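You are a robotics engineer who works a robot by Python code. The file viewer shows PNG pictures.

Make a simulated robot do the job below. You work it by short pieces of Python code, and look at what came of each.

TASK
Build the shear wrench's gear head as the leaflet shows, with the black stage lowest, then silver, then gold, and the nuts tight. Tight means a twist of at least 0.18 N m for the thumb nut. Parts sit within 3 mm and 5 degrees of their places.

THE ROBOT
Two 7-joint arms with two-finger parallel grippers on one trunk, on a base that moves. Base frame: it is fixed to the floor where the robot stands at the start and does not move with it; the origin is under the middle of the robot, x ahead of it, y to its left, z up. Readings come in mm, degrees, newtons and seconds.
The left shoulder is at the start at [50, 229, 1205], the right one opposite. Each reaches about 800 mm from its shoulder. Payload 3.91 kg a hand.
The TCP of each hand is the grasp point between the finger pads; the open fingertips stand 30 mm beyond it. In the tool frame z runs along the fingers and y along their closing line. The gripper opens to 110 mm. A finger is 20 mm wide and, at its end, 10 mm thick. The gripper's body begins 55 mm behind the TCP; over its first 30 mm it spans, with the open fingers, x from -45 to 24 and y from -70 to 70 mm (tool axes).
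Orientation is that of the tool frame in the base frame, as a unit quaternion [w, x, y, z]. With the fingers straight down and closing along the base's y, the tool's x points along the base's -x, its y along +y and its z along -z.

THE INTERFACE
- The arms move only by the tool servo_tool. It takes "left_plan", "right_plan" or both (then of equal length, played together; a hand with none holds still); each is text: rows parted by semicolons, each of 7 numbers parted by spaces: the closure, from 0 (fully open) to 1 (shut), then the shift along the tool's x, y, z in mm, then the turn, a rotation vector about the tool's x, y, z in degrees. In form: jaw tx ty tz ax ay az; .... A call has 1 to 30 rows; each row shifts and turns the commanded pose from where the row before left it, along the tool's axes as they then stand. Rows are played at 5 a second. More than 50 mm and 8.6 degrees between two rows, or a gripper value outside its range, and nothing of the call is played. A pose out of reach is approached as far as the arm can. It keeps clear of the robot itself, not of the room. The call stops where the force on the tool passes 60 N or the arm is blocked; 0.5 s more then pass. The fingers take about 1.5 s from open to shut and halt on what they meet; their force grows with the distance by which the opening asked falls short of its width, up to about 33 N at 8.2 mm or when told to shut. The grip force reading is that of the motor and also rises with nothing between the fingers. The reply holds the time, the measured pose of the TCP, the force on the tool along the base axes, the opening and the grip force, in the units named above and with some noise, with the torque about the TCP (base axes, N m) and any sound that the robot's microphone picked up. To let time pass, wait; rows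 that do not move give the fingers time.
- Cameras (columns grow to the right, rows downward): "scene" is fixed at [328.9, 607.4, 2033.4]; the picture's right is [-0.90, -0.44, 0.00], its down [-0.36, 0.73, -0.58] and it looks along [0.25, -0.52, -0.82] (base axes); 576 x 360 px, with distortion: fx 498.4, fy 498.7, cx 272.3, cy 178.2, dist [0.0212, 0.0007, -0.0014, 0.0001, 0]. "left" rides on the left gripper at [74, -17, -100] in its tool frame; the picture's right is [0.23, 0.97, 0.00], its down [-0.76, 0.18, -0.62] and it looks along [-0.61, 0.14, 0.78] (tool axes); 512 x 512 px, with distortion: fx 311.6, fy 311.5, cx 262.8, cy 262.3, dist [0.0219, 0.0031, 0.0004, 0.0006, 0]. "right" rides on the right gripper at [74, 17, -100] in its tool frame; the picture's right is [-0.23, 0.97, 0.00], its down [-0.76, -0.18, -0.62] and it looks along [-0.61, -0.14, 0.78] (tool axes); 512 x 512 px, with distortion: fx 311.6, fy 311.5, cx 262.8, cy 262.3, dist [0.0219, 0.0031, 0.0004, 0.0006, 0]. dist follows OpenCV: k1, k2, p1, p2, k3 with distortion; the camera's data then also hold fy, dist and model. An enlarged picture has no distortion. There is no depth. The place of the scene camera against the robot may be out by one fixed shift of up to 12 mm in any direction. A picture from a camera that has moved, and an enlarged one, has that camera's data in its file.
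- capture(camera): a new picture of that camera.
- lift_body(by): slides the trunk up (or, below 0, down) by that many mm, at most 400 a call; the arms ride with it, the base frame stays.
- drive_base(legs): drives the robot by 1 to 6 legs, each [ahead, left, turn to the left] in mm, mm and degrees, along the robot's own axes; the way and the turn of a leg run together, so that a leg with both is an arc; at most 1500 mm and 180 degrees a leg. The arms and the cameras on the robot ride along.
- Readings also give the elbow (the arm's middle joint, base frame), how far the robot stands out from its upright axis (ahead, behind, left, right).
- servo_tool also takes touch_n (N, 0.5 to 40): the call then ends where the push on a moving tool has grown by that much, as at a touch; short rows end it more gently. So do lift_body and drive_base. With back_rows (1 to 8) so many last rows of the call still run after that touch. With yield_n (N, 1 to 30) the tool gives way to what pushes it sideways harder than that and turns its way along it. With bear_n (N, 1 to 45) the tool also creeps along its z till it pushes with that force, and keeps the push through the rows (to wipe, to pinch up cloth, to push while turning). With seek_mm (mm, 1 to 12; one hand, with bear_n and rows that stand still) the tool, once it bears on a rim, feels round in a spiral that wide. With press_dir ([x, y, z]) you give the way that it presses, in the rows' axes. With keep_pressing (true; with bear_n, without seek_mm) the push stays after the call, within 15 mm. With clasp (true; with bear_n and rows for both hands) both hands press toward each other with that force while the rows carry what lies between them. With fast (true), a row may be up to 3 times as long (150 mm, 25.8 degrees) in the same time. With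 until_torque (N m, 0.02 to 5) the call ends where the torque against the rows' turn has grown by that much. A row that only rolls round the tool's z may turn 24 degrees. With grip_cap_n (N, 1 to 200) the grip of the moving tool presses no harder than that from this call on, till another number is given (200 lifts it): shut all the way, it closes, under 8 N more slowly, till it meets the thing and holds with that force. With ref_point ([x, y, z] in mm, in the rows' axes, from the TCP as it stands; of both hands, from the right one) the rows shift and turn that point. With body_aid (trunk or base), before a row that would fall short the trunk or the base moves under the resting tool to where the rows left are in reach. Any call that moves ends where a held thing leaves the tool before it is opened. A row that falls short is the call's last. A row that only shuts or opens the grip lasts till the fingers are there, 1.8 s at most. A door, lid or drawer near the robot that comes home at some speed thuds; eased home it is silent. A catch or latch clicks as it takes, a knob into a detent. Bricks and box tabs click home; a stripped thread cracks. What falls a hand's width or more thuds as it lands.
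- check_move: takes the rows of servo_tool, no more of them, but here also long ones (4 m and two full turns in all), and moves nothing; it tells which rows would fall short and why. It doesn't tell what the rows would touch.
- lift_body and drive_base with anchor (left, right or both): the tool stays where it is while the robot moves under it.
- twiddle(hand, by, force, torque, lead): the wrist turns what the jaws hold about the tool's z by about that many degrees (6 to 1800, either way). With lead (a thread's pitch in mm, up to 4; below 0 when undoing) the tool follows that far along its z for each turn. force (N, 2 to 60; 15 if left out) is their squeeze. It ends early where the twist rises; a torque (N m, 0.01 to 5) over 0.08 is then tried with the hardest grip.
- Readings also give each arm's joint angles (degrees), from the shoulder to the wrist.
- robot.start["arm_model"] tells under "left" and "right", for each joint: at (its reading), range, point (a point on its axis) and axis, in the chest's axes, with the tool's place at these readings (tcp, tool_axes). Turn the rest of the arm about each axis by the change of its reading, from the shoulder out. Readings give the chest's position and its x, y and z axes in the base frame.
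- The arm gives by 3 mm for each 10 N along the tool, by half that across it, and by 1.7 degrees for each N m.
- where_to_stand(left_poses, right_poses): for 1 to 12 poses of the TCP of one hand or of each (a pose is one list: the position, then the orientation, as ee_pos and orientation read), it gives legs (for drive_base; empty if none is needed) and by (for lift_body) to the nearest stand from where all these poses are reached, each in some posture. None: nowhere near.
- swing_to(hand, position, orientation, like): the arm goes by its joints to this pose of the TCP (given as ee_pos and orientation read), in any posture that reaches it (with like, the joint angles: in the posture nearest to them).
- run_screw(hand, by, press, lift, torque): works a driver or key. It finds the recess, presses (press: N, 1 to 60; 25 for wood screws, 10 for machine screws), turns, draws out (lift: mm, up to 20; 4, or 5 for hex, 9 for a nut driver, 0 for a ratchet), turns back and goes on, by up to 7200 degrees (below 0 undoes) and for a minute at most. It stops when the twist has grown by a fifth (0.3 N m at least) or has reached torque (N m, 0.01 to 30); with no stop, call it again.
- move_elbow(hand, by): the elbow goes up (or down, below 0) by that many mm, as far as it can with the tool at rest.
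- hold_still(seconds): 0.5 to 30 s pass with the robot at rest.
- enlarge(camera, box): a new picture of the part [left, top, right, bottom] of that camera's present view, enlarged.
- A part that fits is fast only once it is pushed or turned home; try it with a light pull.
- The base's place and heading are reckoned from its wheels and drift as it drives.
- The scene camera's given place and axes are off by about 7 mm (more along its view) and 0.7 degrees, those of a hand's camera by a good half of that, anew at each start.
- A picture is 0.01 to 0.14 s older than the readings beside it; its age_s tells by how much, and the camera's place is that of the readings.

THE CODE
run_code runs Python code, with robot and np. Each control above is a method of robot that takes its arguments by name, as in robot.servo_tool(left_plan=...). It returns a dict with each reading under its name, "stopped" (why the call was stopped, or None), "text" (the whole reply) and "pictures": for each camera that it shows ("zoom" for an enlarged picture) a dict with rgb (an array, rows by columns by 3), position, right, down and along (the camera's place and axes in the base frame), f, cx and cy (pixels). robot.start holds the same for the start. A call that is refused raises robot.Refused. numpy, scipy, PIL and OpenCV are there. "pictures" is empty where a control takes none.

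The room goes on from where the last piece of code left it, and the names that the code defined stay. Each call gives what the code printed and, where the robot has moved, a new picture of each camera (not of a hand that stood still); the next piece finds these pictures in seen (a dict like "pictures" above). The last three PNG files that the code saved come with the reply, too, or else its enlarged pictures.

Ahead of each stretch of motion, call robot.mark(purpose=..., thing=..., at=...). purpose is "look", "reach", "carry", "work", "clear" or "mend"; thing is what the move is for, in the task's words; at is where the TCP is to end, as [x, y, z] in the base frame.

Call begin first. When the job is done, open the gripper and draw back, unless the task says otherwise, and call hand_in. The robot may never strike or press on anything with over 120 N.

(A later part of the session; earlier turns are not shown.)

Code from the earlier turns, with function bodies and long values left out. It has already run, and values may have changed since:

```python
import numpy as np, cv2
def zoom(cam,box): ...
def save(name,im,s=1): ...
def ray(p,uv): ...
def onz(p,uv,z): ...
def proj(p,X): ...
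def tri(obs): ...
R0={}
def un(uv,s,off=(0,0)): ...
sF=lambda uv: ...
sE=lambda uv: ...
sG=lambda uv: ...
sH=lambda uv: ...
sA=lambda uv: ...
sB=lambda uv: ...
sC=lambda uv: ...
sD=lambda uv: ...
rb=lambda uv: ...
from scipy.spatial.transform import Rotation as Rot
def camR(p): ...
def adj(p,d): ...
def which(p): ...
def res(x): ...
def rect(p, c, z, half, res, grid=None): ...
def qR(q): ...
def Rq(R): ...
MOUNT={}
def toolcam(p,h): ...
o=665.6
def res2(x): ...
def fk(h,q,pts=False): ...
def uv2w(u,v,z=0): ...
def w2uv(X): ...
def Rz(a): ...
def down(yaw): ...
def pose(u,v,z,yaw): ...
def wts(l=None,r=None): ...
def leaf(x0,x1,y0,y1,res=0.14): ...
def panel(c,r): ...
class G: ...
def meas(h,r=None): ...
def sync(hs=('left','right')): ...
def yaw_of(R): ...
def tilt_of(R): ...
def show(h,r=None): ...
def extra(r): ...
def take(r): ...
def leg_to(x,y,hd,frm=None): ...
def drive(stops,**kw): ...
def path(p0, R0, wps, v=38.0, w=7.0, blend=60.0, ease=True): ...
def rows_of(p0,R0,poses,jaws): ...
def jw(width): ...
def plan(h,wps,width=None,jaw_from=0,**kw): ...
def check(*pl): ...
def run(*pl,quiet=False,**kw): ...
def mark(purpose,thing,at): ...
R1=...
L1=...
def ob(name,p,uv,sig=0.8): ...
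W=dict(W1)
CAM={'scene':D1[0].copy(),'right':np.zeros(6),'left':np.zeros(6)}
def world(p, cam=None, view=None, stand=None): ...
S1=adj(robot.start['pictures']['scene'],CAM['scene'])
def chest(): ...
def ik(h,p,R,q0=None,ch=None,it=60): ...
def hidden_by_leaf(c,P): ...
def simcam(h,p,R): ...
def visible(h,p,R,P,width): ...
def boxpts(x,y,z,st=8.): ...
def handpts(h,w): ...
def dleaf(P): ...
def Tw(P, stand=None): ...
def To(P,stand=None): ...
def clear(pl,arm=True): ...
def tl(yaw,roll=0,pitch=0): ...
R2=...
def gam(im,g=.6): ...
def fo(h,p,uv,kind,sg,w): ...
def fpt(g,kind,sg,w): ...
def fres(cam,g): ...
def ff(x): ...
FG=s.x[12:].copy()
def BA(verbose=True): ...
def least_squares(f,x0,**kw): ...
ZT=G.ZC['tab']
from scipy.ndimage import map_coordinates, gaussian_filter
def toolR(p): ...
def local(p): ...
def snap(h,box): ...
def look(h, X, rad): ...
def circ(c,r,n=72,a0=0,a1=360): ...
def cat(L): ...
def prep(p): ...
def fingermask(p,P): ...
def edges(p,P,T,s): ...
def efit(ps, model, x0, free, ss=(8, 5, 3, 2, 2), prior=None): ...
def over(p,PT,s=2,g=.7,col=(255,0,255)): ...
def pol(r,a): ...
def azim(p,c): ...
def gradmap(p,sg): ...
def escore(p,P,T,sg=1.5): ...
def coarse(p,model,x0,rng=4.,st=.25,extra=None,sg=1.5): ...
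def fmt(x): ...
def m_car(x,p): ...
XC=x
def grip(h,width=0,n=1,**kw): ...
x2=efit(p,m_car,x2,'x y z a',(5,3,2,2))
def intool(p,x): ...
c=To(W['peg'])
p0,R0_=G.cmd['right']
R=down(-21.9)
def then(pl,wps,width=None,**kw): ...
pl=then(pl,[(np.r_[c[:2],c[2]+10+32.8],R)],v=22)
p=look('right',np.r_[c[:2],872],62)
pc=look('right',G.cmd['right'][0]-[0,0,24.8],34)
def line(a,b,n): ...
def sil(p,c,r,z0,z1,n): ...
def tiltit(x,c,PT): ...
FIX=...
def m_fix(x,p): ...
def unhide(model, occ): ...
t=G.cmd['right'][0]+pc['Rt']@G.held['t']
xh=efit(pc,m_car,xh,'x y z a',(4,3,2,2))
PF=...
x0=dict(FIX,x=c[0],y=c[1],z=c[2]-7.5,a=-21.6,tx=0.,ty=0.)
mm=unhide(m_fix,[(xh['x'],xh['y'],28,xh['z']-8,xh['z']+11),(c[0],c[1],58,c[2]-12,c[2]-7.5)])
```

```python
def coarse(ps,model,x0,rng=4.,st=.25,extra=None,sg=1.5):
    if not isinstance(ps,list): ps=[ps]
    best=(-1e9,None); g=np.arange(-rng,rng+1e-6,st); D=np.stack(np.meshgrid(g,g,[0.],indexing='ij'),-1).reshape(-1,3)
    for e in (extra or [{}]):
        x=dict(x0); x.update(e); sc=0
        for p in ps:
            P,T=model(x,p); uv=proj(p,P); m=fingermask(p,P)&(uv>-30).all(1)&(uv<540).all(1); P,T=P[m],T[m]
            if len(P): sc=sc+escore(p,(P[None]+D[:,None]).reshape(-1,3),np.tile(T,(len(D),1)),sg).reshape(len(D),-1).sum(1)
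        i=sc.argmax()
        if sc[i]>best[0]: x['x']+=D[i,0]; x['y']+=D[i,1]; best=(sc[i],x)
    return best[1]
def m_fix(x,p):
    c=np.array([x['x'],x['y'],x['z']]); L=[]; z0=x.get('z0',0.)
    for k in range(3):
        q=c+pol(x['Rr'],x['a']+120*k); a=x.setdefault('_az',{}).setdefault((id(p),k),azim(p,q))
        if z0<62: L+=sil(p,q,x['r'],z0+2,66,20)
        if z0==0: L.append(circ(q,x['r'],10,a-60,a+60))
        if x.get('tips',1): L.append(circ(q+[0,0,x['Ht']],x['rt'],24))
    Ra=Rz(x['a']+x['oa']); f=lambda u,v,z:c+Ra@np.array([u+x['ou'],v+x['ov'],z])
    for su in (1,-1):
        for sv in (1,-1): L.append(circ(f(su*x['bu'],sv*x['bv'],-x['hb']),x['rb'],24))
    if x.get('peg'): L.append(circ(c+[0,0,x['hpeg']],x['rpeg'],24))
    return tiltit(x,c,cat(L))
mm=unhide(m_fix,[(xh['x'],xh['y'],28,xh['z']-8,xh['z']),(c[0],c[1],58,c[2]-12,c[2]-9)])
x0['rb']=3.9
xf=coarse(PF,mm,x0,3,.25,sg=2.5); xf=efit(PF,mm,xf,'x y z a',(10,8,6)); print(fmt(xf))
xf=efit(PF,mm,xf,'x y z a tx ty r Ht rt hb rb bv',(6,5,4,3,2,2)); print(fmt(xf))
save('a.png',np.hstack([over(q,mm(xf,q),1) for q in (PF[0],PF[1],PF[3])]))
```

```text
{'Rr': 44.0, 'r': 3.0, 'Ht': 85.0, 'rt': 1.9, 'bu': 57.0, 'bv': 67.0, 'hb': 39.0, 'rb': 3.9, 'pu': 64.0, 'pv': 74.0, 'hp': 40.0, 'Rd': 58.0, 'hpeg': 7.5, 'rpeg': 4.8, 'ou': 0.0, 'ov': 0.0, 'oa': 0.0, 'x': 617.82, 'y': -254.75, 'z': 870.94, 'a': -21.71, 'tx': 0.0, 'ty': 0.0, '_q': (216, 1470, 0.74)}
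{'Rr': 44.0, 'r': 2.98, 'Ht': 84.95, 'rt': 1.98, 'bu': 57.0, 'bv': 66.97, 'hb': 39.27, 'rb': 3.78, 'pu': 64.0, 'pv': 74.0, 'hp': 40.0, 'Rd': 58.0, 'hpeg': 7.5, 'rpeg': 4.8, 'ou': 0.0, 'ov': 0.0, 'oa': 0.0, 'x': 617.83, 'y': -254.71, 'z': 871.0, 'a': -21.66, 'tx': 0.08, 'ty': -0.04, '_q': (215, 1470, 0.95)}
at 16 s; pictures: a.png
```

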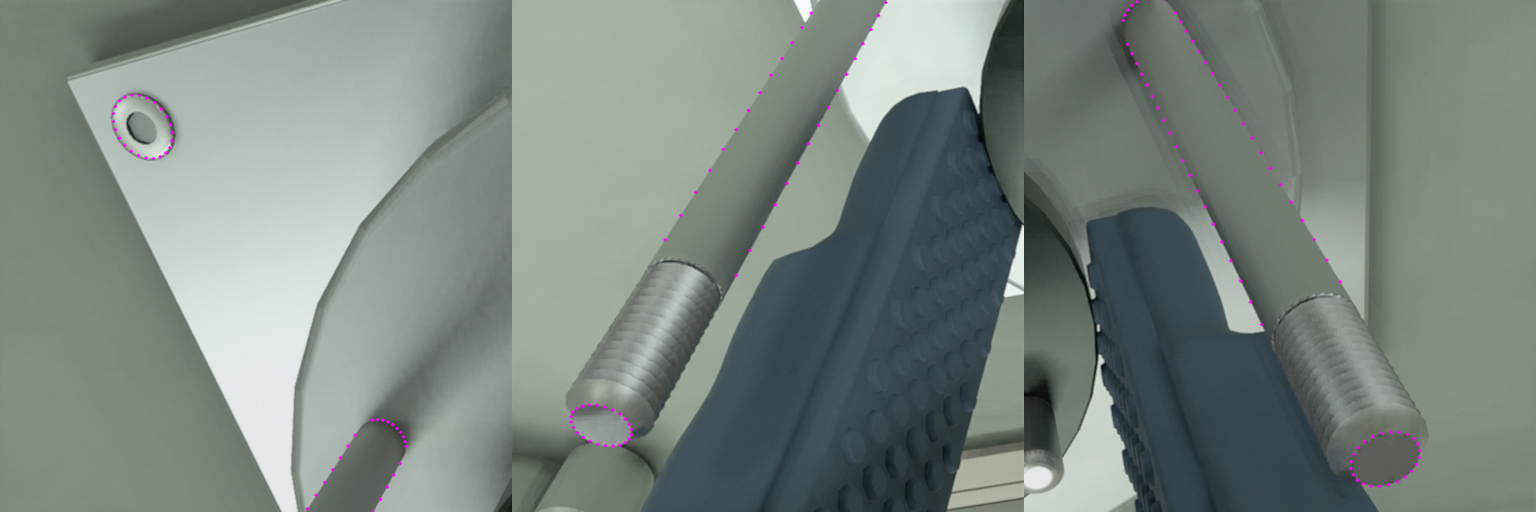

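```python
FIX.update(hb=39.27,rb=3.78,rt=1.98,r=2.98)
G.F=dict(xf)
p0,R=G.cmd['right']; d=np.array([xf['x']-xh['x'],xf['y']-xh['y'],xf['z']+8-xh['z']]); print(d)
g=p0+d
pl=plan('right',[(np.r_[g[:2],p0[2]-4],R)],v=10,ease=False)
pl=then(pl,[(g+[0,0,2],R)],v=4,ease=False); pl=then(pl,[(g-[0,0,2.5],R)],v=1,ease=False)
cmd0=g.copy(); off=G.cmd['right'][0]-meas('right')[0]
r=run(pl,touch_n=8)
print('at',meas('right')[0]+off-g)
PF=[local(snap('right',b)) for b in ([60,40,210,190],[40,190,200,350],[300,0,450,150],[300,150,470,320],[230,220,340,330])]
pc=look('right',G.cmd['right'][0]-[0,0,24.8],34)
```

```text
[  0.43   1.17 -17.47]
right p [ 616.5 -255.1  901.3] uv [667.  -14.9] yaw -21.68 tilt [0. 0.] F [-0.8, -0.6, 1.8] M [-0.13, 0.01, 0.03] w 54.5 32.4 | cmd-p [1.17 0.51 0.12] q [  68   42  -89  122 -111   87  -84] stop None
at [-0.63  0.33 -1.33]
at 18 s; pictures: scene, right, 104_zoom.png, 105_zoom.png, 106_zoom.png
```

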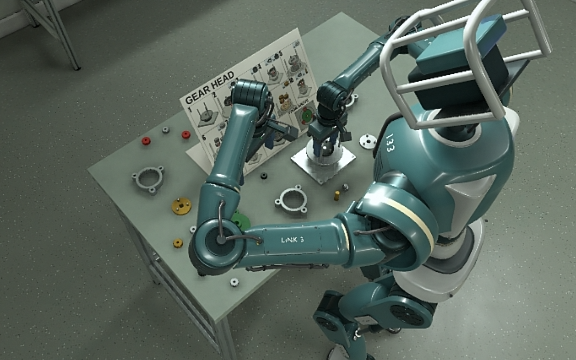

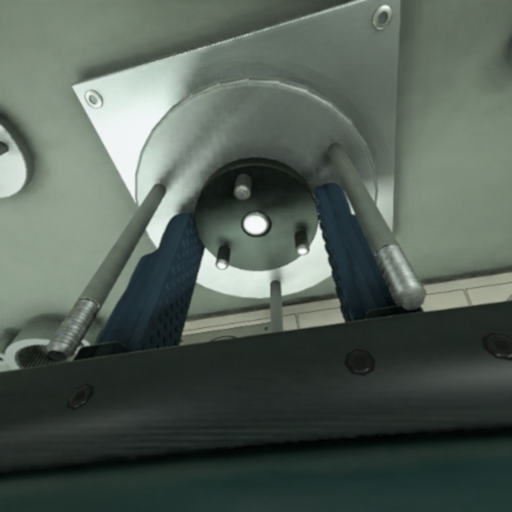

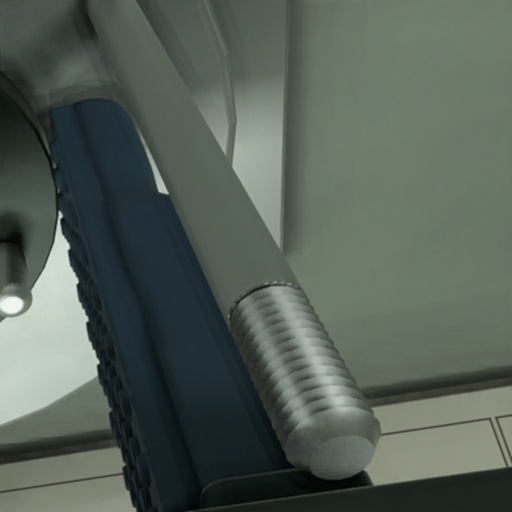

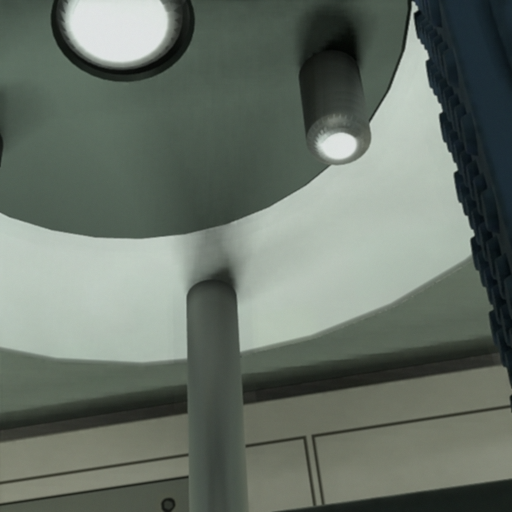

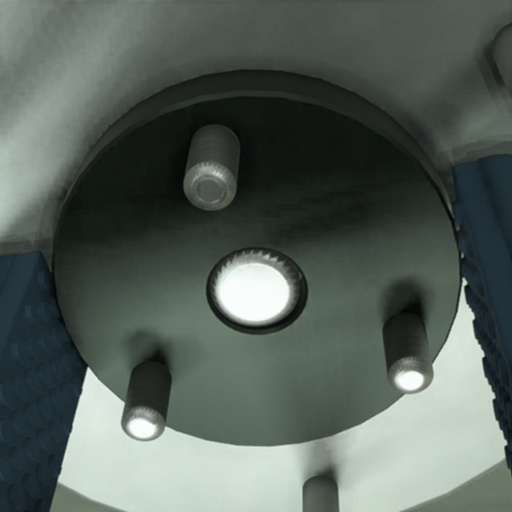

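```python
def fit_fix(PF,x0,occ=(),free='x y z a tx ty',rng=2.5,**kw):
    x=dict(FIX); x.update({k:x0[k] for k in 'xyza'}); x.update(tx=0.,ty=0.); x.update(kw)
    mm=unhide(m_fix,list(occ)+[(x['x'],x['y'],58.5,x['z']-5,x['z']-1.5)])
    x=coarse(PF,mm,x,rng,.25,sg=2.5); x=efit(PF,mm,x,'x y z a',(10,7,5)); x=efit(PF,mm,x,free,(4,3,2,2)); return x,mm
def brief(x,ks='x y z a tx ty'): return {k:round(float(x[k]),2) for k in ks.split() if k in x},x.get('_q')
t=G.cmd['right'][0]+pc['Rt']@G.held['t']; xh.update(x=t[0],y=t[1],z=t[2],_az={})
xh=efit(pc,m_car,xh,'x y z a',(6,4,3,2,2)); print(brief(xh),intool(pc,xh))
x0=dict(G.F); x0['z']=xh['z']-8
xf,mm=fit_fix(PF,x0,[(xh['x'],xh['y'],28,xh['z']-8,xh['z'])]); print(brief(xf),'carrier top over plate',xh['z']-xf['z'],G.cmd['right'][0])
save('a.png',over(PF[3],mm(xf,PF[3]),1))
```

```text
({'x': 617.77, 'y': -254.72, 'z': 876.58, 'a': 38.47}, (328, 342, 0.88)) [-0.15 -0.08 24.84]
({'x': 617.56, 'y': -254.9, 'z': 868.58, 'a': -21.62, 'tx': 0.06, 'ty': 0.06}, (186, 1470, 0.95)) carrier top over plate 7.997014545061575 [ 617.67 -254.59  901.42]
at 18 s; pictures: a.png
```

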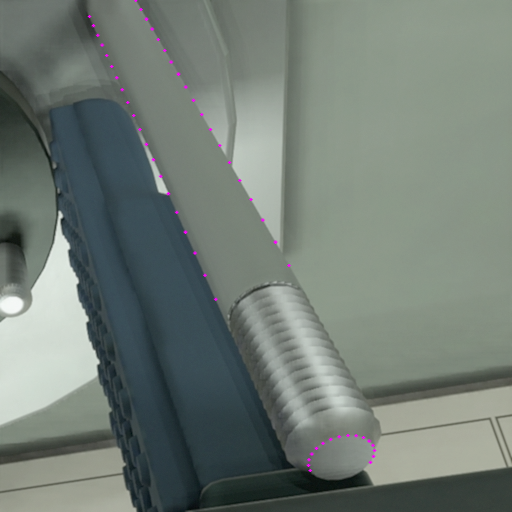

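```python
print(G.r['text'])
r=take(robot.hold_still(seconds=0.5)); show('right')
```

```text
clock: 18.2
left_ee_pos: [686.3, 35.9, 1141.0]
left_orientation: [0.0, 0.055, 0.998, 0.0]
left_contact_force: [-0.4, -0.3, -0.5]
left_moment: [0.03, -0.03, 0.01]
left_gripper_width: 110.1
left_finger_force: 0.1
left_joint angles: [107.6, 46.4, -86.2, 115.4, -71.9, 99.4, -109.0]
left_elbow: [604.6, 321.1, 1274.6]
right_ee_pos: [616.5, -255.1, 901.3]
right_orientation: [0.0, 0.188, 0.982, 0.0]
right_contact_force: [-0.8, -0.6, 1.8]
right_moment: [-0.13, 0.01, 0.03]
right_gripper_width: 54.5
right_finger_force: 32.4
right_joint angles: [68.1, 42.1, -88.8, 121.8, -111.0, 87.2, -84.4]
right_elbow: [513.6, -539.7, 1113.6]
right joints allow a turn about the tool's z of: [270.0, -90.0]
trunk travel left (down, up): [-425.0, 78.0]
robot x, y, heading: [285.6, -85.6, -6.3]
stands out: [427.0, 295.0, 500.0, 480.0]
chest position: [286.0, -86.1, 1203.7]
chest axes: [[0.9939, -0.1102, 0.0001], [0.1102, 0.9939, -0.0001], [-0.0001, 0.0001, 1.0]]
right p [ 616.5 -255.1  901.3] uv [667.  -14.9] yaw -21.68 tilt [0. 0.] F [0.09, 0.2, 2.73] M [-0.08, 0.04, -0.02] w 54.5 33.3 | cmd-p [1.17 0.51 0.12] q [  68   42  -89  122 -111   87  -84] stop None
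at 19 s; pictures: scene
```

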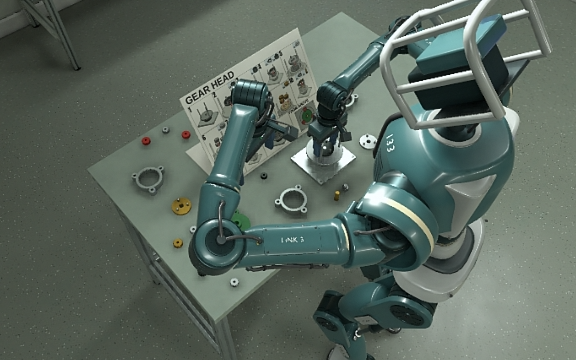

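```python
def rel(h,d,n=1,still=0,width=None,dyaw=0,**kw):
    p0,R=G.cmd[h]; ps=[(p0+np.array(d,float)*(i+1)/n,Rz(dyaw*(i+1)/n)@R) for i in range(n)]; ps+=[ps[-1]]*still
    return run(dict(h=h,poses=ps,jaws=[G.jaw[h] if width is None else jw(width)]*len(ps)),**kw)
mark('work','black carrier',G.cmd['right'][0])
def state():
    PF=[local(snap('right',b)) for b in ([60,40,210,190],[40,190,200,350],[300,0,450,150],[300,150,470,320],[230,220,340,330])]
    pc=look('right',G.cmd['right'][0]-[0,0,24.8],34)
    t=G.cmd['right'][0]+pc['Rt']@G.held['t']; x=dict(xh); x.update(x=t[0],y=t[1],z=t[2],_az={})
    x=efit(pc,m_car,x,'x y z a',(6,4,3,2,2)); x0=dict(G.F); x0['z']=x['z']-8.3
    xf,mm=fit_fix(PF,x0,[(x['x'],x['y'],28,x['z']-8,x['z'])]); print(brief(x),intool(pc,x),brief(xf),'top over plate %.2f'%(x['z']-xf['z']))
    return x,xf
rel('right',[0,0,-2.5],2,2); state()
rel('right',[0,0,5.3],2,2); state()
save('a.png',np.zeros((8,8,3),np.uint8))
```

```text
right p [ 616.5 -255.   901.3] uv [667.  -14.8] yaw -21.79 tilt [ 0.09 -0.13] F [-1.04, -0.21, 7.86] M [-0.11, 0.05, -0.02] w 54.5 32.9 | cmd-p [ 1.17  0.41 -2.38] q [  68   42  -89  122 -111   87  -84] stop None
({'x': 617.76, 'y': -254.75, 'z': 874.09, 'a': 38.48}, (326, 342, 0.89)) [-0.14 -0.08 24.83] ({'x': 617.54, 'y': -254.95, 'z': 866.14, 'a': -21.63, 'tx': 0.09, 'ty': 0.06}, (186, 1470, 0.92)) top over plate 7.96
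right p [ 617.3 -255.7  904.4] uv [668.  -15.2] yaw -21.79 tilt [0.13 0.09] F [-0.09, -0.11, -1.53] M [0.0, 0.01, -0.01] w 54.5 33.0 | cmd-p [ 0.37  1.11 -0.18] q [  68   42  -89  122 -111   87  -84] stop None
({'x': 617.79, 'y': -254.64, 'z': 879.35, 'a': 38.33}, (326, 342, 0.82)) [-0.16 -0.08 24.87] ({'x': 618.09, 'y': -254.56, 'z': 869.92, 'a': -21.71, 'tx': 0.15, 'ty': 0.01}, (206, 1470, 0.95)) top over plate 9.43
at 21 s; pictures: scene, a.png
```

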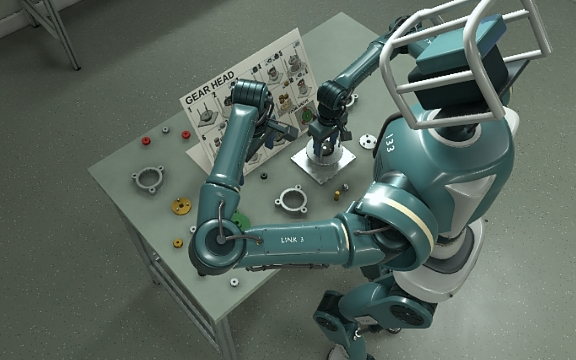

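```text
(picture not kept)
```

```python
rel('right',[0,0,-2.4],1,1)
xh,xf=state(); G.carA={'black':xh['a']-xf['a']}; print(G.carA)
mark('clear','black carrier',uv2w(600,-260,1080))
grip('right',63)
p0,R=G.cmd['right']
plr=plan('right',[(np.r_[p0[:2],1005],R)],v=28); plr=then(plr,[(uv2w(600,-260,1085),R)])
c1=To(W['blkp1']); 
pll=plan('left',[(np.r_[c1[:2]-[20,-10],1010],down(-15)),(np.r_[c1[:2],ZT+32+42],down(-15))],width=40)
clear(pll); check(pll); print(len(plr['poses']))
# the room, from floor points seen so far
Ls=robot.start['pictures']['left']; Rs=robot.start['pictures']['right']
for n,p_,uv in (('L leg',Ls,(263,143)),('L leg far',Ls,(375,306)),('slab',Ls,(490,267)),('slab',Ls,(450,290)),('slab2',Ls,(504,208)),('R leg',Rs,(118,66)),('R leg2',Rs,(393,113)),('L1 foot',L1['cov'],None),('other table',S1,(77,69)),('other table',S1,(34,26)),('r2 a',R2['all'],(249,280)),('r2 b',R2['all'],(433,133)),('r2 c',R2['all'],(490,105)),('wall',R2['all'],(305,295)),('wall',R2['all'],(443,215))):
    if uv: print(n,w2uv(onz(p_,uv,0)).round(),w2uv(onz(p_,uv,400)).round())
save('a.png',np.zeros((8,8,3),np.uint8))
```

```text
right p [ 617.1 -254.4  901.7] uv [667.3 -14. ] yaw -21.79 tilt [ 0.23 -0.04] F [0.2, -0.2, 1.3] M [-0.06, 0.02, -0.01] w 54.5 33.1 | cmd-p [ 0.57 -0.19  0.12] q [  68   42  -89  122 -111   87  -84] stop None
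({'x': 617.77, 'y': -254.71, 'z': 877.04, 'a': 38.4}, (325, 342, 0.9)) [-0.11 -0.07 24.78] ({'x': 618.13, 'y': -254.52, 'z': 868.99, 'a': -21.67, 'tx': 0.02, 'ty': -0.04}, (185, 1470, 0.94)) top over plate 8.05
{'black': 60.070762492512415}
right p [ 616.  -254.3  900.4] uv [666.3 -14.3] yaw -21.90 tilt [ 0.09 -0.13] F [-0.35, -0.35, 0.84] M [-0.01, -0.01, -0.02] w 63.4 0.2 | cmd-p [ 1.67 -0.29  1.42] q [  68   42  -89  122 -111   87  -84] stop None
left clear: hand-leaflet 40 arm-leaflet 109 hand-base 59 ik err 0.3 q [  83.   14. -102.   85.  -96.   76. -117.]
left 10 rows: every row is in reach
14
L leg [561. 475.] [455. 403.]
L leg far [ 953. 1522.] [ 721. 1112.]
slab [ 423. 1783.] [ 361. 1289.]
slab [ 635. 1760.] [ 506. 1273.]
slab2 [ 196. 1516.] [ 208. 1108.]
R leg [ 559. -506.] [ 491. -357.]
R leg2 [567. 500.] [496. 334.]
other table [2486.   93.] [2015.  210.]
other table [3007.   97.] [2434.  214.]
r2 a [2519.   89.] [1929.  -52.]
r2 b [2086. 1572.] [1650.  903.]
r2 c [2100. 2151.] [1659. 1275.]
wall [3120.  536.] [2316.  236.]
wall [3210. 2223.] [2374. 1322.]
at 22 s; pictures: scene, right, a.png
```

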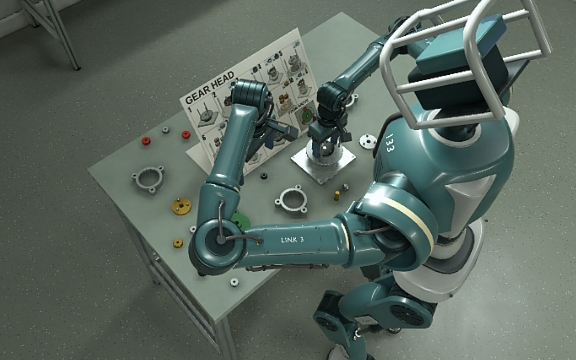

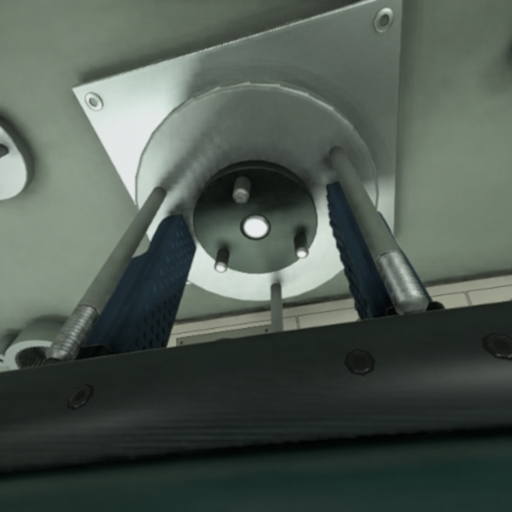

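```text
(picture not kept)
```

```python
mark('reach','black planet gear',np.r_[c1[:2],ZT+32])
run(plr,pll)
p=look('left',To(W['blkp1']),16); G.p=p
LF={k:snap('left',b) for k,b in {'f-':[150,165,240,255],'f+':[270,190,360,280]}.items()}
save('a.png',cv2.resize(gam(p['rgb'],.55),None,fx=1.7,fy=1.7,interpolation=cv2.INTER_CUBIC))
save('b.png',np.hstack([gam(LF[k]['rgb']) for k in ('f-','f+')]),1.3)
```

```text
right p [ 529.5 -372.  1050.9] uv [ 628.2 -155.3] yaw -21.90 tilt [ 0.11 -0.02] F [0.3, 0.9, 0.4] M [0.04, 0.0, 0.02] w 63.4 0.1 | cmd-p [-64.13 -87.38  34.1 ] q [ 80  76 -70 144 -83  98 -96] stop None
left p [ 749.3 -117.7  895. ] uv [741.2 161.2] yaw -14.70 tilt [ 0.11 -0.01] F [0.4, -0.3, 0.1] M [0.02, -0.04, 0.01] w 40.6 0.1 | cmd-p [-0.94 -1.1   0.64] q [  82   15 -102   85  -96   76 -117] stop None
at 24 s; pictures: scene, right, left, a.png, b.png
```

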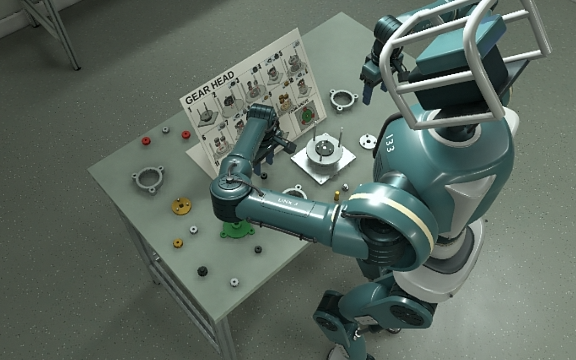

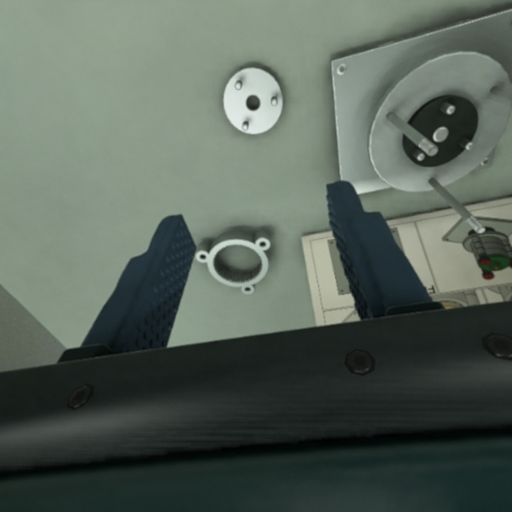

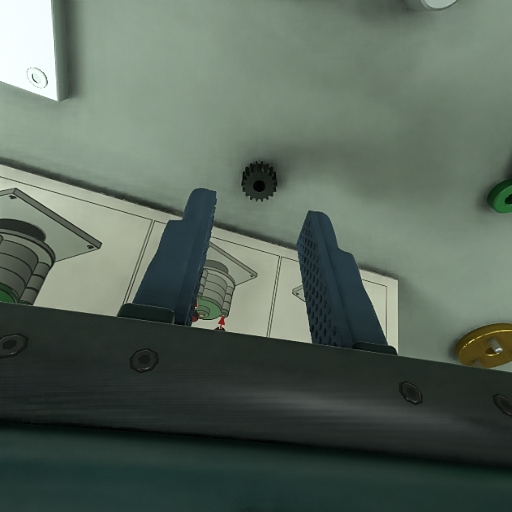

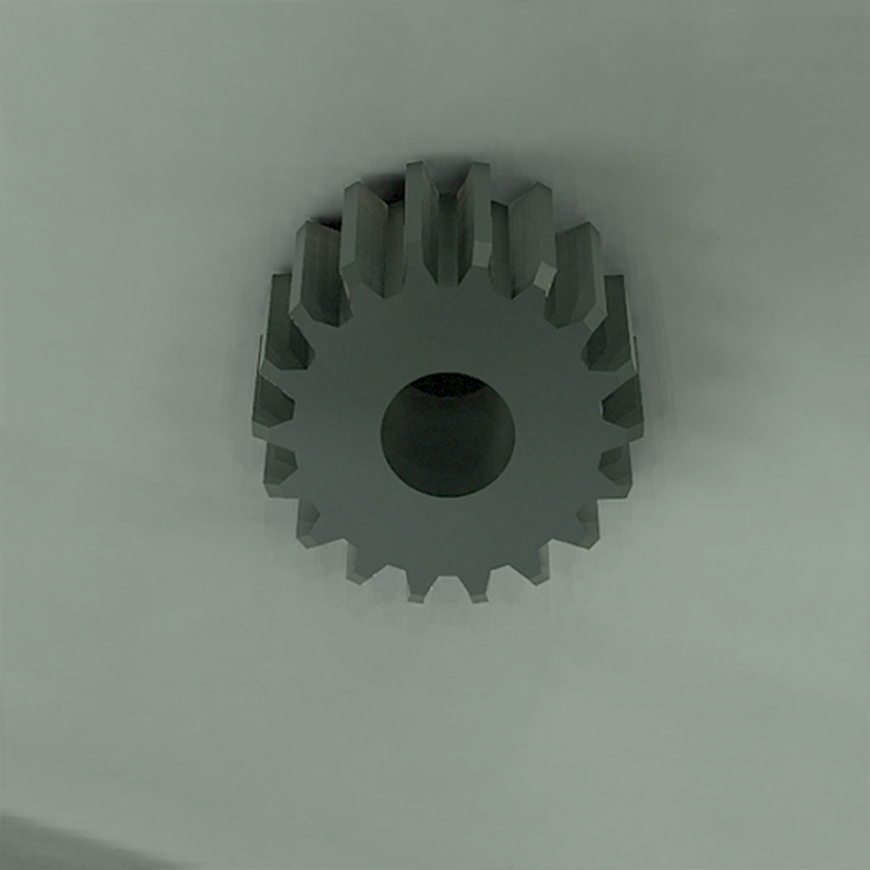

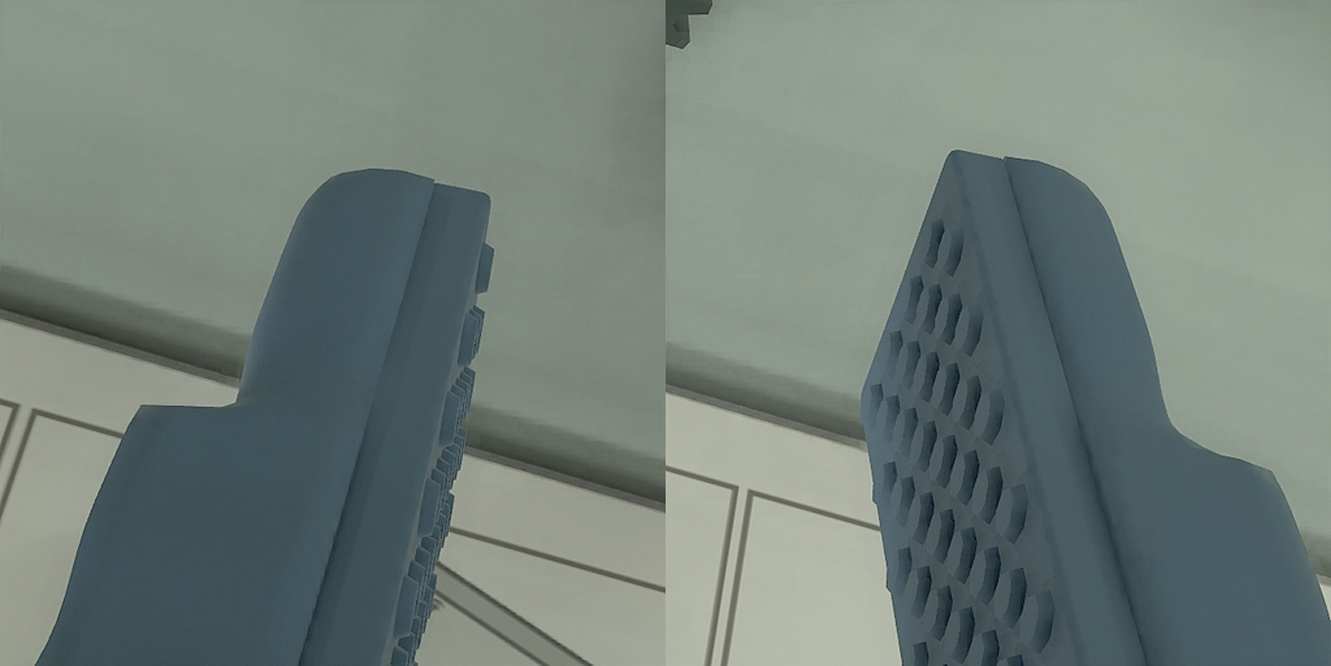

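```python
fo('left',LF['f-'],un((433,179),1.3),'n',-1,40.3); fo('left',LF['f+'],un((1004,156),1.3,(o,0)),'n',1,40.3)
fo('left',LF['f-'],un((491,192),1.3),'c+',-1,40.3); fo('left',LF['f+'],un((952,147),1.3,(o,0)),'c+',1,40.3); fo('left',LF['f+'],un((859,402),1.3,(o,0)),'c-',1,40.3)
print(fres(CAM,FG)[-10:])
def raw(p): 
    q=dict(p); Rn,tc=MOUNT[p['h']]; Rc=p['Rt']@Rn; q['right'],q['down'],q['along']=Rc.T; q['position']=p['cmd']+p['Rt']@tc; return q
ob('blkp1',raw(p),un((448,434),1.7))
BA()
# finger profile, on its face x=+10
q=adj(toolcam(raw(p),'left'),CAM['left']); qa=adj(toolcam(seen['left'],'left'),CAM['left']); qf=adj(toolcam(LF['f-'],'left'),CAM['left'])
def onx(q,uv,x): o_,d=ray(q,uv); return o_+d*(x-o_[0])/d[0]
print([ (onx(qf,un(a,1.3),10)+[0,20.3,0]).round(1) for a in ((310,200),(237,403),(141,406),(50,650))])
print([ (onx(qa,a,x_)+[0,20.3,0]).round(1) for a,x_ in (((150,262),10),((133,302),10),((122,305),12),((118,316),12),((174,312),12))])
print(robot.check_move(right_plan='%.3f 0 0 0 0 0 0'%G.jaw['right'])['text'])
```

```text
[ 0.31 -0.37 -1.87 -0.75 -0.19  0.63 -1.97  0.03 -0.34 -2.55]
cost 36.09557862943993 n 311 [ 9.73  0.95  9.98  4.34 29.82]
scene [-8.17  1.53 -1.04 -0.68 -0.8  -0.29] [2.85 2.37 3.06 0.09 0.11 0.09]
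right [ 3.65 -0.83  6.47  0.37 -0.27 -0.35] [0.27 0.31 0.26 0.12 0.09 0.04]
left [ 1.24 -1.96  3.53 -0.1   0.23  0.28] [0.28 0.31 0.27 0.12 0.1  0.04]
('left', 0.0) [ 0.14 -0.26 -0.27 -0.02 -0.04  0.11]
('left', 4.9) [ 0.45  0.9  -0.04 -0.04 -0.02  0.18]
('left', 24.3) [ 0.12  0.67  0.16 -0.01  0.    0.  ]
('right', 0.0) [-0.12 -0.19  1.14 -0.03  0.   -0.09]
('right', 4.9) [-1.51 -0.39 -0.56  0.02 -0.02 -0.16]
('right', 7.8) [ 0.14 -0.52 -0.22  0.05  0.03 -0.06]
{1: array([-2.21,  0.86,  0.17])}
{'bolt': (831.59, 1.4), 'tip': (955.79, 1.1), 'ring': (840.97, 1.38), 'cov': (828.54, 1.44), 'planet': (832.78, 1.35), 'car': (829.08, 1.38), 'sun': (840.68, 1.36), 'nut': (838.01, 1.49), 'tab': (821.36, 1.47), 'pin': (839.13, 1.38)}
[]
[array([ 10. , -10.4,  24.2]), array([ 10. , -10.2,   2.2]), array([ 10. , -14.4,   0.4]), array([ 10. , -13.8, -19. ])]
[array([ 10. , -14.6, -23.7]), array([ 10. , -14.4, -39.9]), array([ 12. , -15.9, -43.1]), array([ 12. , -15.7, -46.6]), array([ 12. ,  -3.6, -43. ])]
every row is in reach
at 24 s; pictures: scene
```

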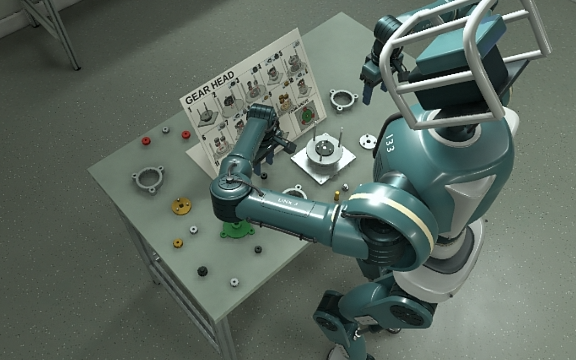

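```python
sync(['right']); ZT=G.ZC['tab']
def m_gear(x,p):
    c=np.array([x['x'],x['y'],x['z']]); N=x['N']; rp=N/2.; az=x.setdefault('_az',{}).setdefault(id(p),azim(p,c)); L=[]
    a0=x['_az'].setdefault(('a',id(p),round(x['a']/3)),x['a']) if False else x['a']
    rr,ra,rt=rp-x['ded'],rp+x['add'],rp+x['add']-x['ch']
    near=x['_az'].setdefault(('n',id(p),x.get('_k',0)),[abs((x['a']+360*k/N-az+180)%360-180) for k in range(N)])
    for k in range(N):
        R=Rz(x['a']+360*k/N); f=lambda r,t,z=0:c+R@np.array([r,t,z])
        for s_ in (1,-1):
            P,T=line(f(rr,s_*x['wr']),f(rt,s_*x['wt']),5); L.append((P[1:4],T[1:4]))
            if near[k]<55: L.append(line(f(ra,s_*x['wa'],-x['t']*.25),f(ra,s_*x['wa'],-x['t']*.8),3))
        L.append(circ(c,rr,1,x['a']+360*(k+.5)/N,360))
        if near[k]<50: L.append(circ(c-[0,0,x['t']-x['ch']],ra,1,x['a']+360*k/N,360))
    if x.get('rb'): L.append(circ(c,x['rb'],48))
    if x.get('rs'):
        L+=[circ(c+[0,0,x['hs']],x['rs']-x['cs'],36),circ(c+[0,0,x['hs']-x['cs']],x['rs'],30,az+100,az+260),circ(c,x['rs'],14,az-70,az+70)]+sil(p,c,x['rs'],1,x['hs']-x['cs']-.5,int(x['hs']/2)+2)
    return tiltit(x,c,cat(L))
GEAR=dict(ded=1.25,add=1.,ch=.5,wr=1.,wt=.5,wa=.35,t=11.5,rb=3.3)
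def fit_gear(p,x0,rng=3.,phase=True,free='x y z a',occ=None):
    N=x0['N']; x0=dict(x0,_az={}); m=m_gear
    ex=[dict(a=x0['a']+360/N*k/10,_k=k) for k in range(-5,5)] if phase else None
    if occ is not None: m=unhide(m_gear,occ); ex=ex and [dict(e,_k=0) for e in ex]
    x=coarse(p,m,x0,rng,.2,ex,sg=1.5); x=efit(p,m,x,'x y a',(5,4)); x=efit(p,m,x,free,(4,3,2,2)); x['_m']=m; return x
def fmt(x): return {k:(round(float(v),2) if isinstance(v,(float,np.floating)) else v) for k,v in x.items() if k not in('_az','_m')}
p=local(raw(G.p)) ; c=To(W['blkp1'])
x=fit_gear(p,dict(GEAR,N=18,x=c[0],y=c[1],z=ZT+11.5,a=0.),free='x y a'); print(fmt(x))
x=efit(p,m_gear,x,'x y a ded add wr wt wa t rb',(4,3,2,2)); print(fmt(x)); XG=x
save('a.png',over(p,m_gear(x,p),2,.55))
# ring teeth against the lugs
def ringpolar(q,pts):
    c=pts.mean(0); a=np.degrees(np.angle(np.exp(3j*np.arctan2(*(pts-c)[:,1::-1].T)).sum()))/3
    return c,a
ims=[]
for q,n in ((R1['ring'],'ringR'),(R0['ring'],'ringA'),(L1['ringL'],'ringL')):
    qq=world(q); c_,a_=ringpolar(qq,np.array([W[n+k] for k in '123'])); print(n,c_,a_,[np.linalg.norm(W[n+k]-c_).round(2) for k in '123'])
    A,Rr=np.meshgrid(np.radians(a_+np.arange(-60,300,.25)),np.arange(52,24,-.125))
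    uv=proj(qq,np.c_[c_[0]+(Rr*np.cos(A)).ravel(),c_[1]+(Rr*np.sin(A)).ravel(),np.full(A.size,c_[2])]).reshape(A.shape+(2,)).astype(np.float32)
    im=gam(cv2.remap(q['rgb'],uv[...,0],uv[...,1],cv2.INTER_CUBIC),.8); im[140:165,::24]=(255,0,255); im[:,240::480]=(255,255,0); ims.append(im)
save('b.png',np.vstack(ims))
```

```text
{'ded': 1.25, 'add': 1.0, 'ch': 0.5, 'wr': 1.0, 'wt': 0.5, 'wa': 0.35, 't': 11.5, 'rb': 3.3, 'N': 18, 'x': 747.13, 'y': -118.76, 'z': 832.86, 'a': 6.79, '_k': 4, '_q': (187, 215, 0.63)}
{'ded': 1.22, 'add': 0.87, 'ch': 0.5, 'wr': 0.86, 'wt': 0.25, 'wa': 0.44, 't': 11.68, 'rb': 3.38, 'N': 18, 'x': 747.13, 'y': -118.73, 'z': 832.86, 'a': 8.05, '_k': 4, '_q': (212, 215, 0.97)}
ringR [ 652.08 -494.74  840.97] -19.745776112038783 [np.float64(44.11), np.float64(43.89), np.float64(44.02)]
ringA [629.27 -74.32 840.97] 36.639283079146246 [np.float64(43.93), np.float64(44.18), np.float64(44.14)]
ringL [1036.38   45.97  840.97] 15.921891233571927 [np.float64(44.1), np.float64(44.13), np.float64(44.21)]
at 24 s; pictures: a.png, b.png
```

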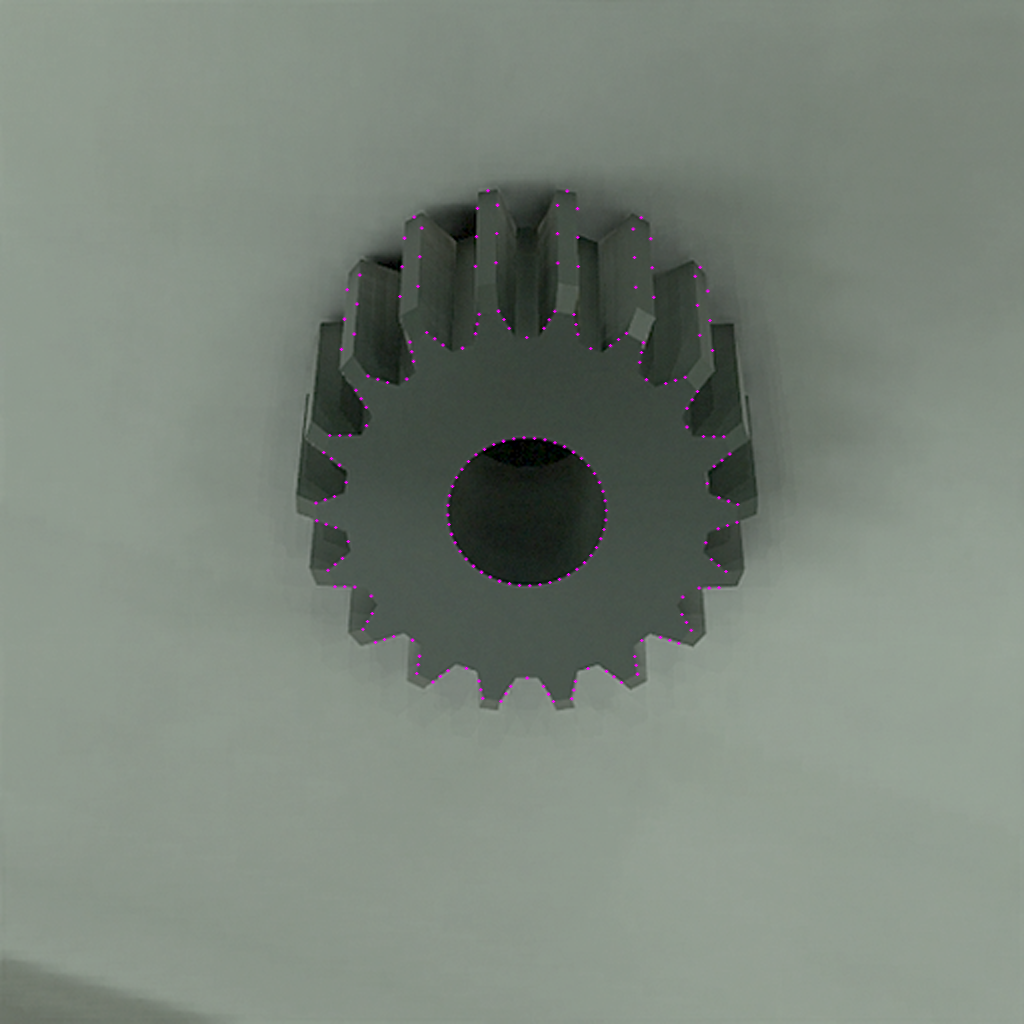

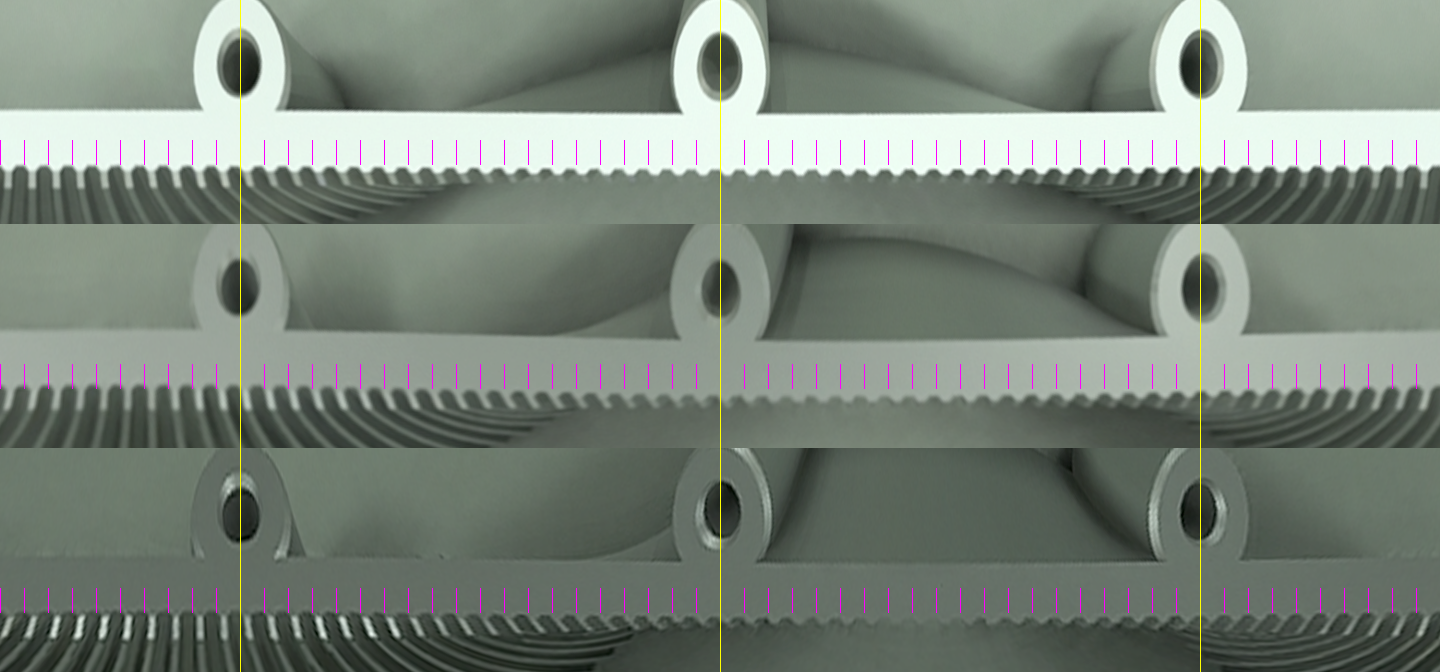

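```python
pr=look('left',To([629.3,-74.3,841]),40) if False else None
R3=snap('right',[190,220,280,310])
def polar_sig(q,c,a0,r0,r1,n=1440):
    A,Rr=np.meshgrid(np.radians(a0+np.arange(n)*360/n),np.linspace(r0,r1,8))
    uv=proj(q,np.c_[c[0]+(Rr*np.cos(A)).ravel(),c[1]+(Rr*np.sin(A)).ravel(),np.full(A.size,c[2])])
    return map_coordinates(q['rgb'].mean(2),[uv[:,1],uv[:,0]],order=1).reshape(A.shape).mean(0)
for q,n in ((R1['ring'],'ringR'),(R0['ring'],'ringA'),(L1['ringL'],'ringL')):
    qq=world(q); c_,a_=ringpolar(qq,np.array([W[n+k] for k in '123']))
    sg=polar_sig(qq,c_,a_,30.2,30.8); F=np.fft.rfft(sg); k=np.argsort(-np.abs(F[40:90]))[:4]+40; print(n,k,np.abs(F[k]).round(),(-np.degrees(np.angle(F[k]))/k).round(2))
qq=world(R1['ring']); c_,a_=ringpolar(qq,np.array([W['ringR'+k] for k in '123']))
save('a.png',rect(qq,c_,c_[2],54,.11))
```

```text
ringR [60 59 61 58] [45400. 13472.  8487.  3722.] [ 1.86 -0.43  0.88  2.86]
ringA [61 60 59 62] [17755. 16258.  7801.  4478.] [ 1.26  1.78 -0.5   1.14]
ringL [60 61 62 56] [17073. 10990.  3492.  3291.] [ 1.91  1.74  1.57 -0.34]
at 24 s; pictures: a.png
```

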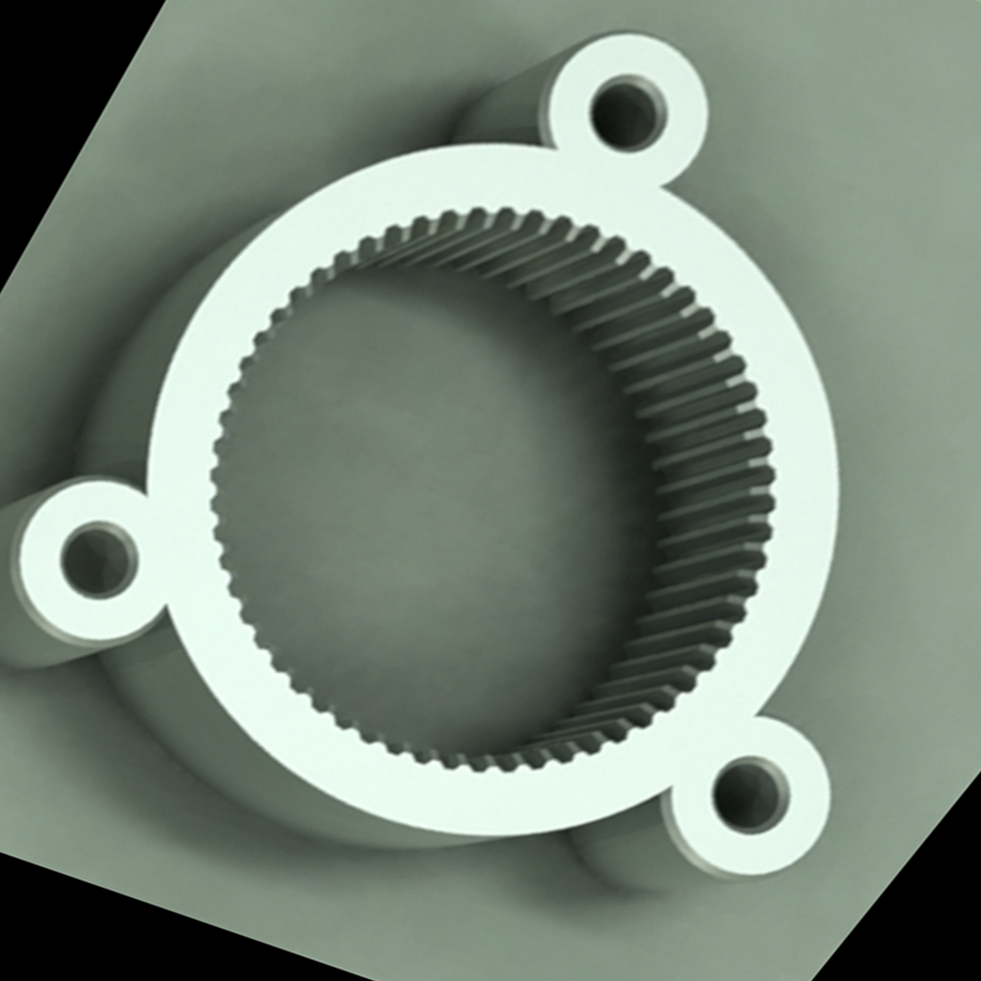

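```python
def m_ring(x,p):
    c=np.array([x['x'],x['y'],x['z']]); az=x.setdefault('_az',{}).setdefault(id(p),azim(p,c)); L=[]
    a0=x['_az'].setdefault(('a0',id(p),x.get('_k',0)),x['a'])
    for k in range(3):
        a=x['a']+120*k; q=c+pol(x['Rr'],a)
        L+=[circ(c,x['Ro'],30,a+14,a+106),circ(q,x['rl'],20,a-100,a+100),circ(q,x['rh'],20)]
        if x.get('low',1):
            d=(a0+120*k+60-az+180)%360-180
            lo,hi=max(d-38,-60),min(d+38,60)
            if hi>lo+10: L.append(circ(c-[0,0,x['t']],x['Ro'],int((hi-lo)/4),az+lo,az+hi))
    if x.get('teeth',1):
        A=np.radians(x['a']+x['ph']+6*np.arange(60)); er=np.c_[np.cos(A),np.sin(A),0*A]; et=np.c_[-np.sin(A),np.cos(A),0*A]
        for s_ in (1,-1):
            a_=er*x['rr']+s_*x['wr']*et; b_=er*(x['rr']-.8)+s_*x['wt']*et; T=(b_-a_)/np.linalg.norm(b_-a_,axis=1)[:,None]; L.append((c+(a_+b_)/2,T))
        L.append(circ(c,x['rr'],60,x['a']+x['ph']+3,x['a']+x['ph']+363))
    return tiltit(x,c,cat(L))
RING=dict(Rr=44.,Ro=38.,rl=8.6,rh=4.2,t=19.7,rr=31.1,wr=1.,wt=.6,ph=1.85)
for q,n in ((R1['ring'],'ringR'),(R0['ring'],'ringA'),(L1['ringL'],'ringL')):
    qq=world(q); c_,a_=ringpolar(qq,np.array([W[n+k] for k in '123']))
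    x=dict(RING,x=c_[0],y=c_[1],z=c_[2],a=a_); x=efit(qq,m_ring,x,'x y z a Ro rl rh t',(3,2)); x=efit(qq,m_ring,x,'x y z a Ro rl rh t ph rr wr',(2,2,2)); print(n,fmt(x))
    if n=='ringR': save('a.png',over(qq,m_ring(x,qq),2,1))
```

```text
ringR {'Rr': 44.0, 'Ro': 38.08, 'rl': 8.73, 'rh': 4.28, 't': 17.56, 'rr': 31.06, 'wr': 0.87, 'wt': 0.6, 'ph': 1.94, 'x': 652.21, 'y': -495.01, 'z': 840.88, 'a': -19.82, '_q': (408, 408, 0.99)}
ringA {'Rr': 44.0, 'Ro': 38.09, 'rl': 8.73, 'rh': 4.25, 't': 20.42, 'rr': 31.11, 'wr': 0.87, 'wt': 0.6, 'ph': 1.95, 'x': 629.47, 'y': -74.32, 'z': 841.65, 'a': 36.52, '_q': (394, 408, 0.98)}
ringL {'Rr': 44.0, 'Ro': 38.01, 'rl': 8.73, 'rh': 4.33, 't': 20.49, 'rr': 31.14, 'wr': 0.72, 'wt': 0.6, 'ph': 1.97, 'x': 1036.13, 'y': 45.94, 'z': 841.62, 'a': 15.93, '_q': (403, 409, 0.96)}
at 24 s; pictures: a.png
```

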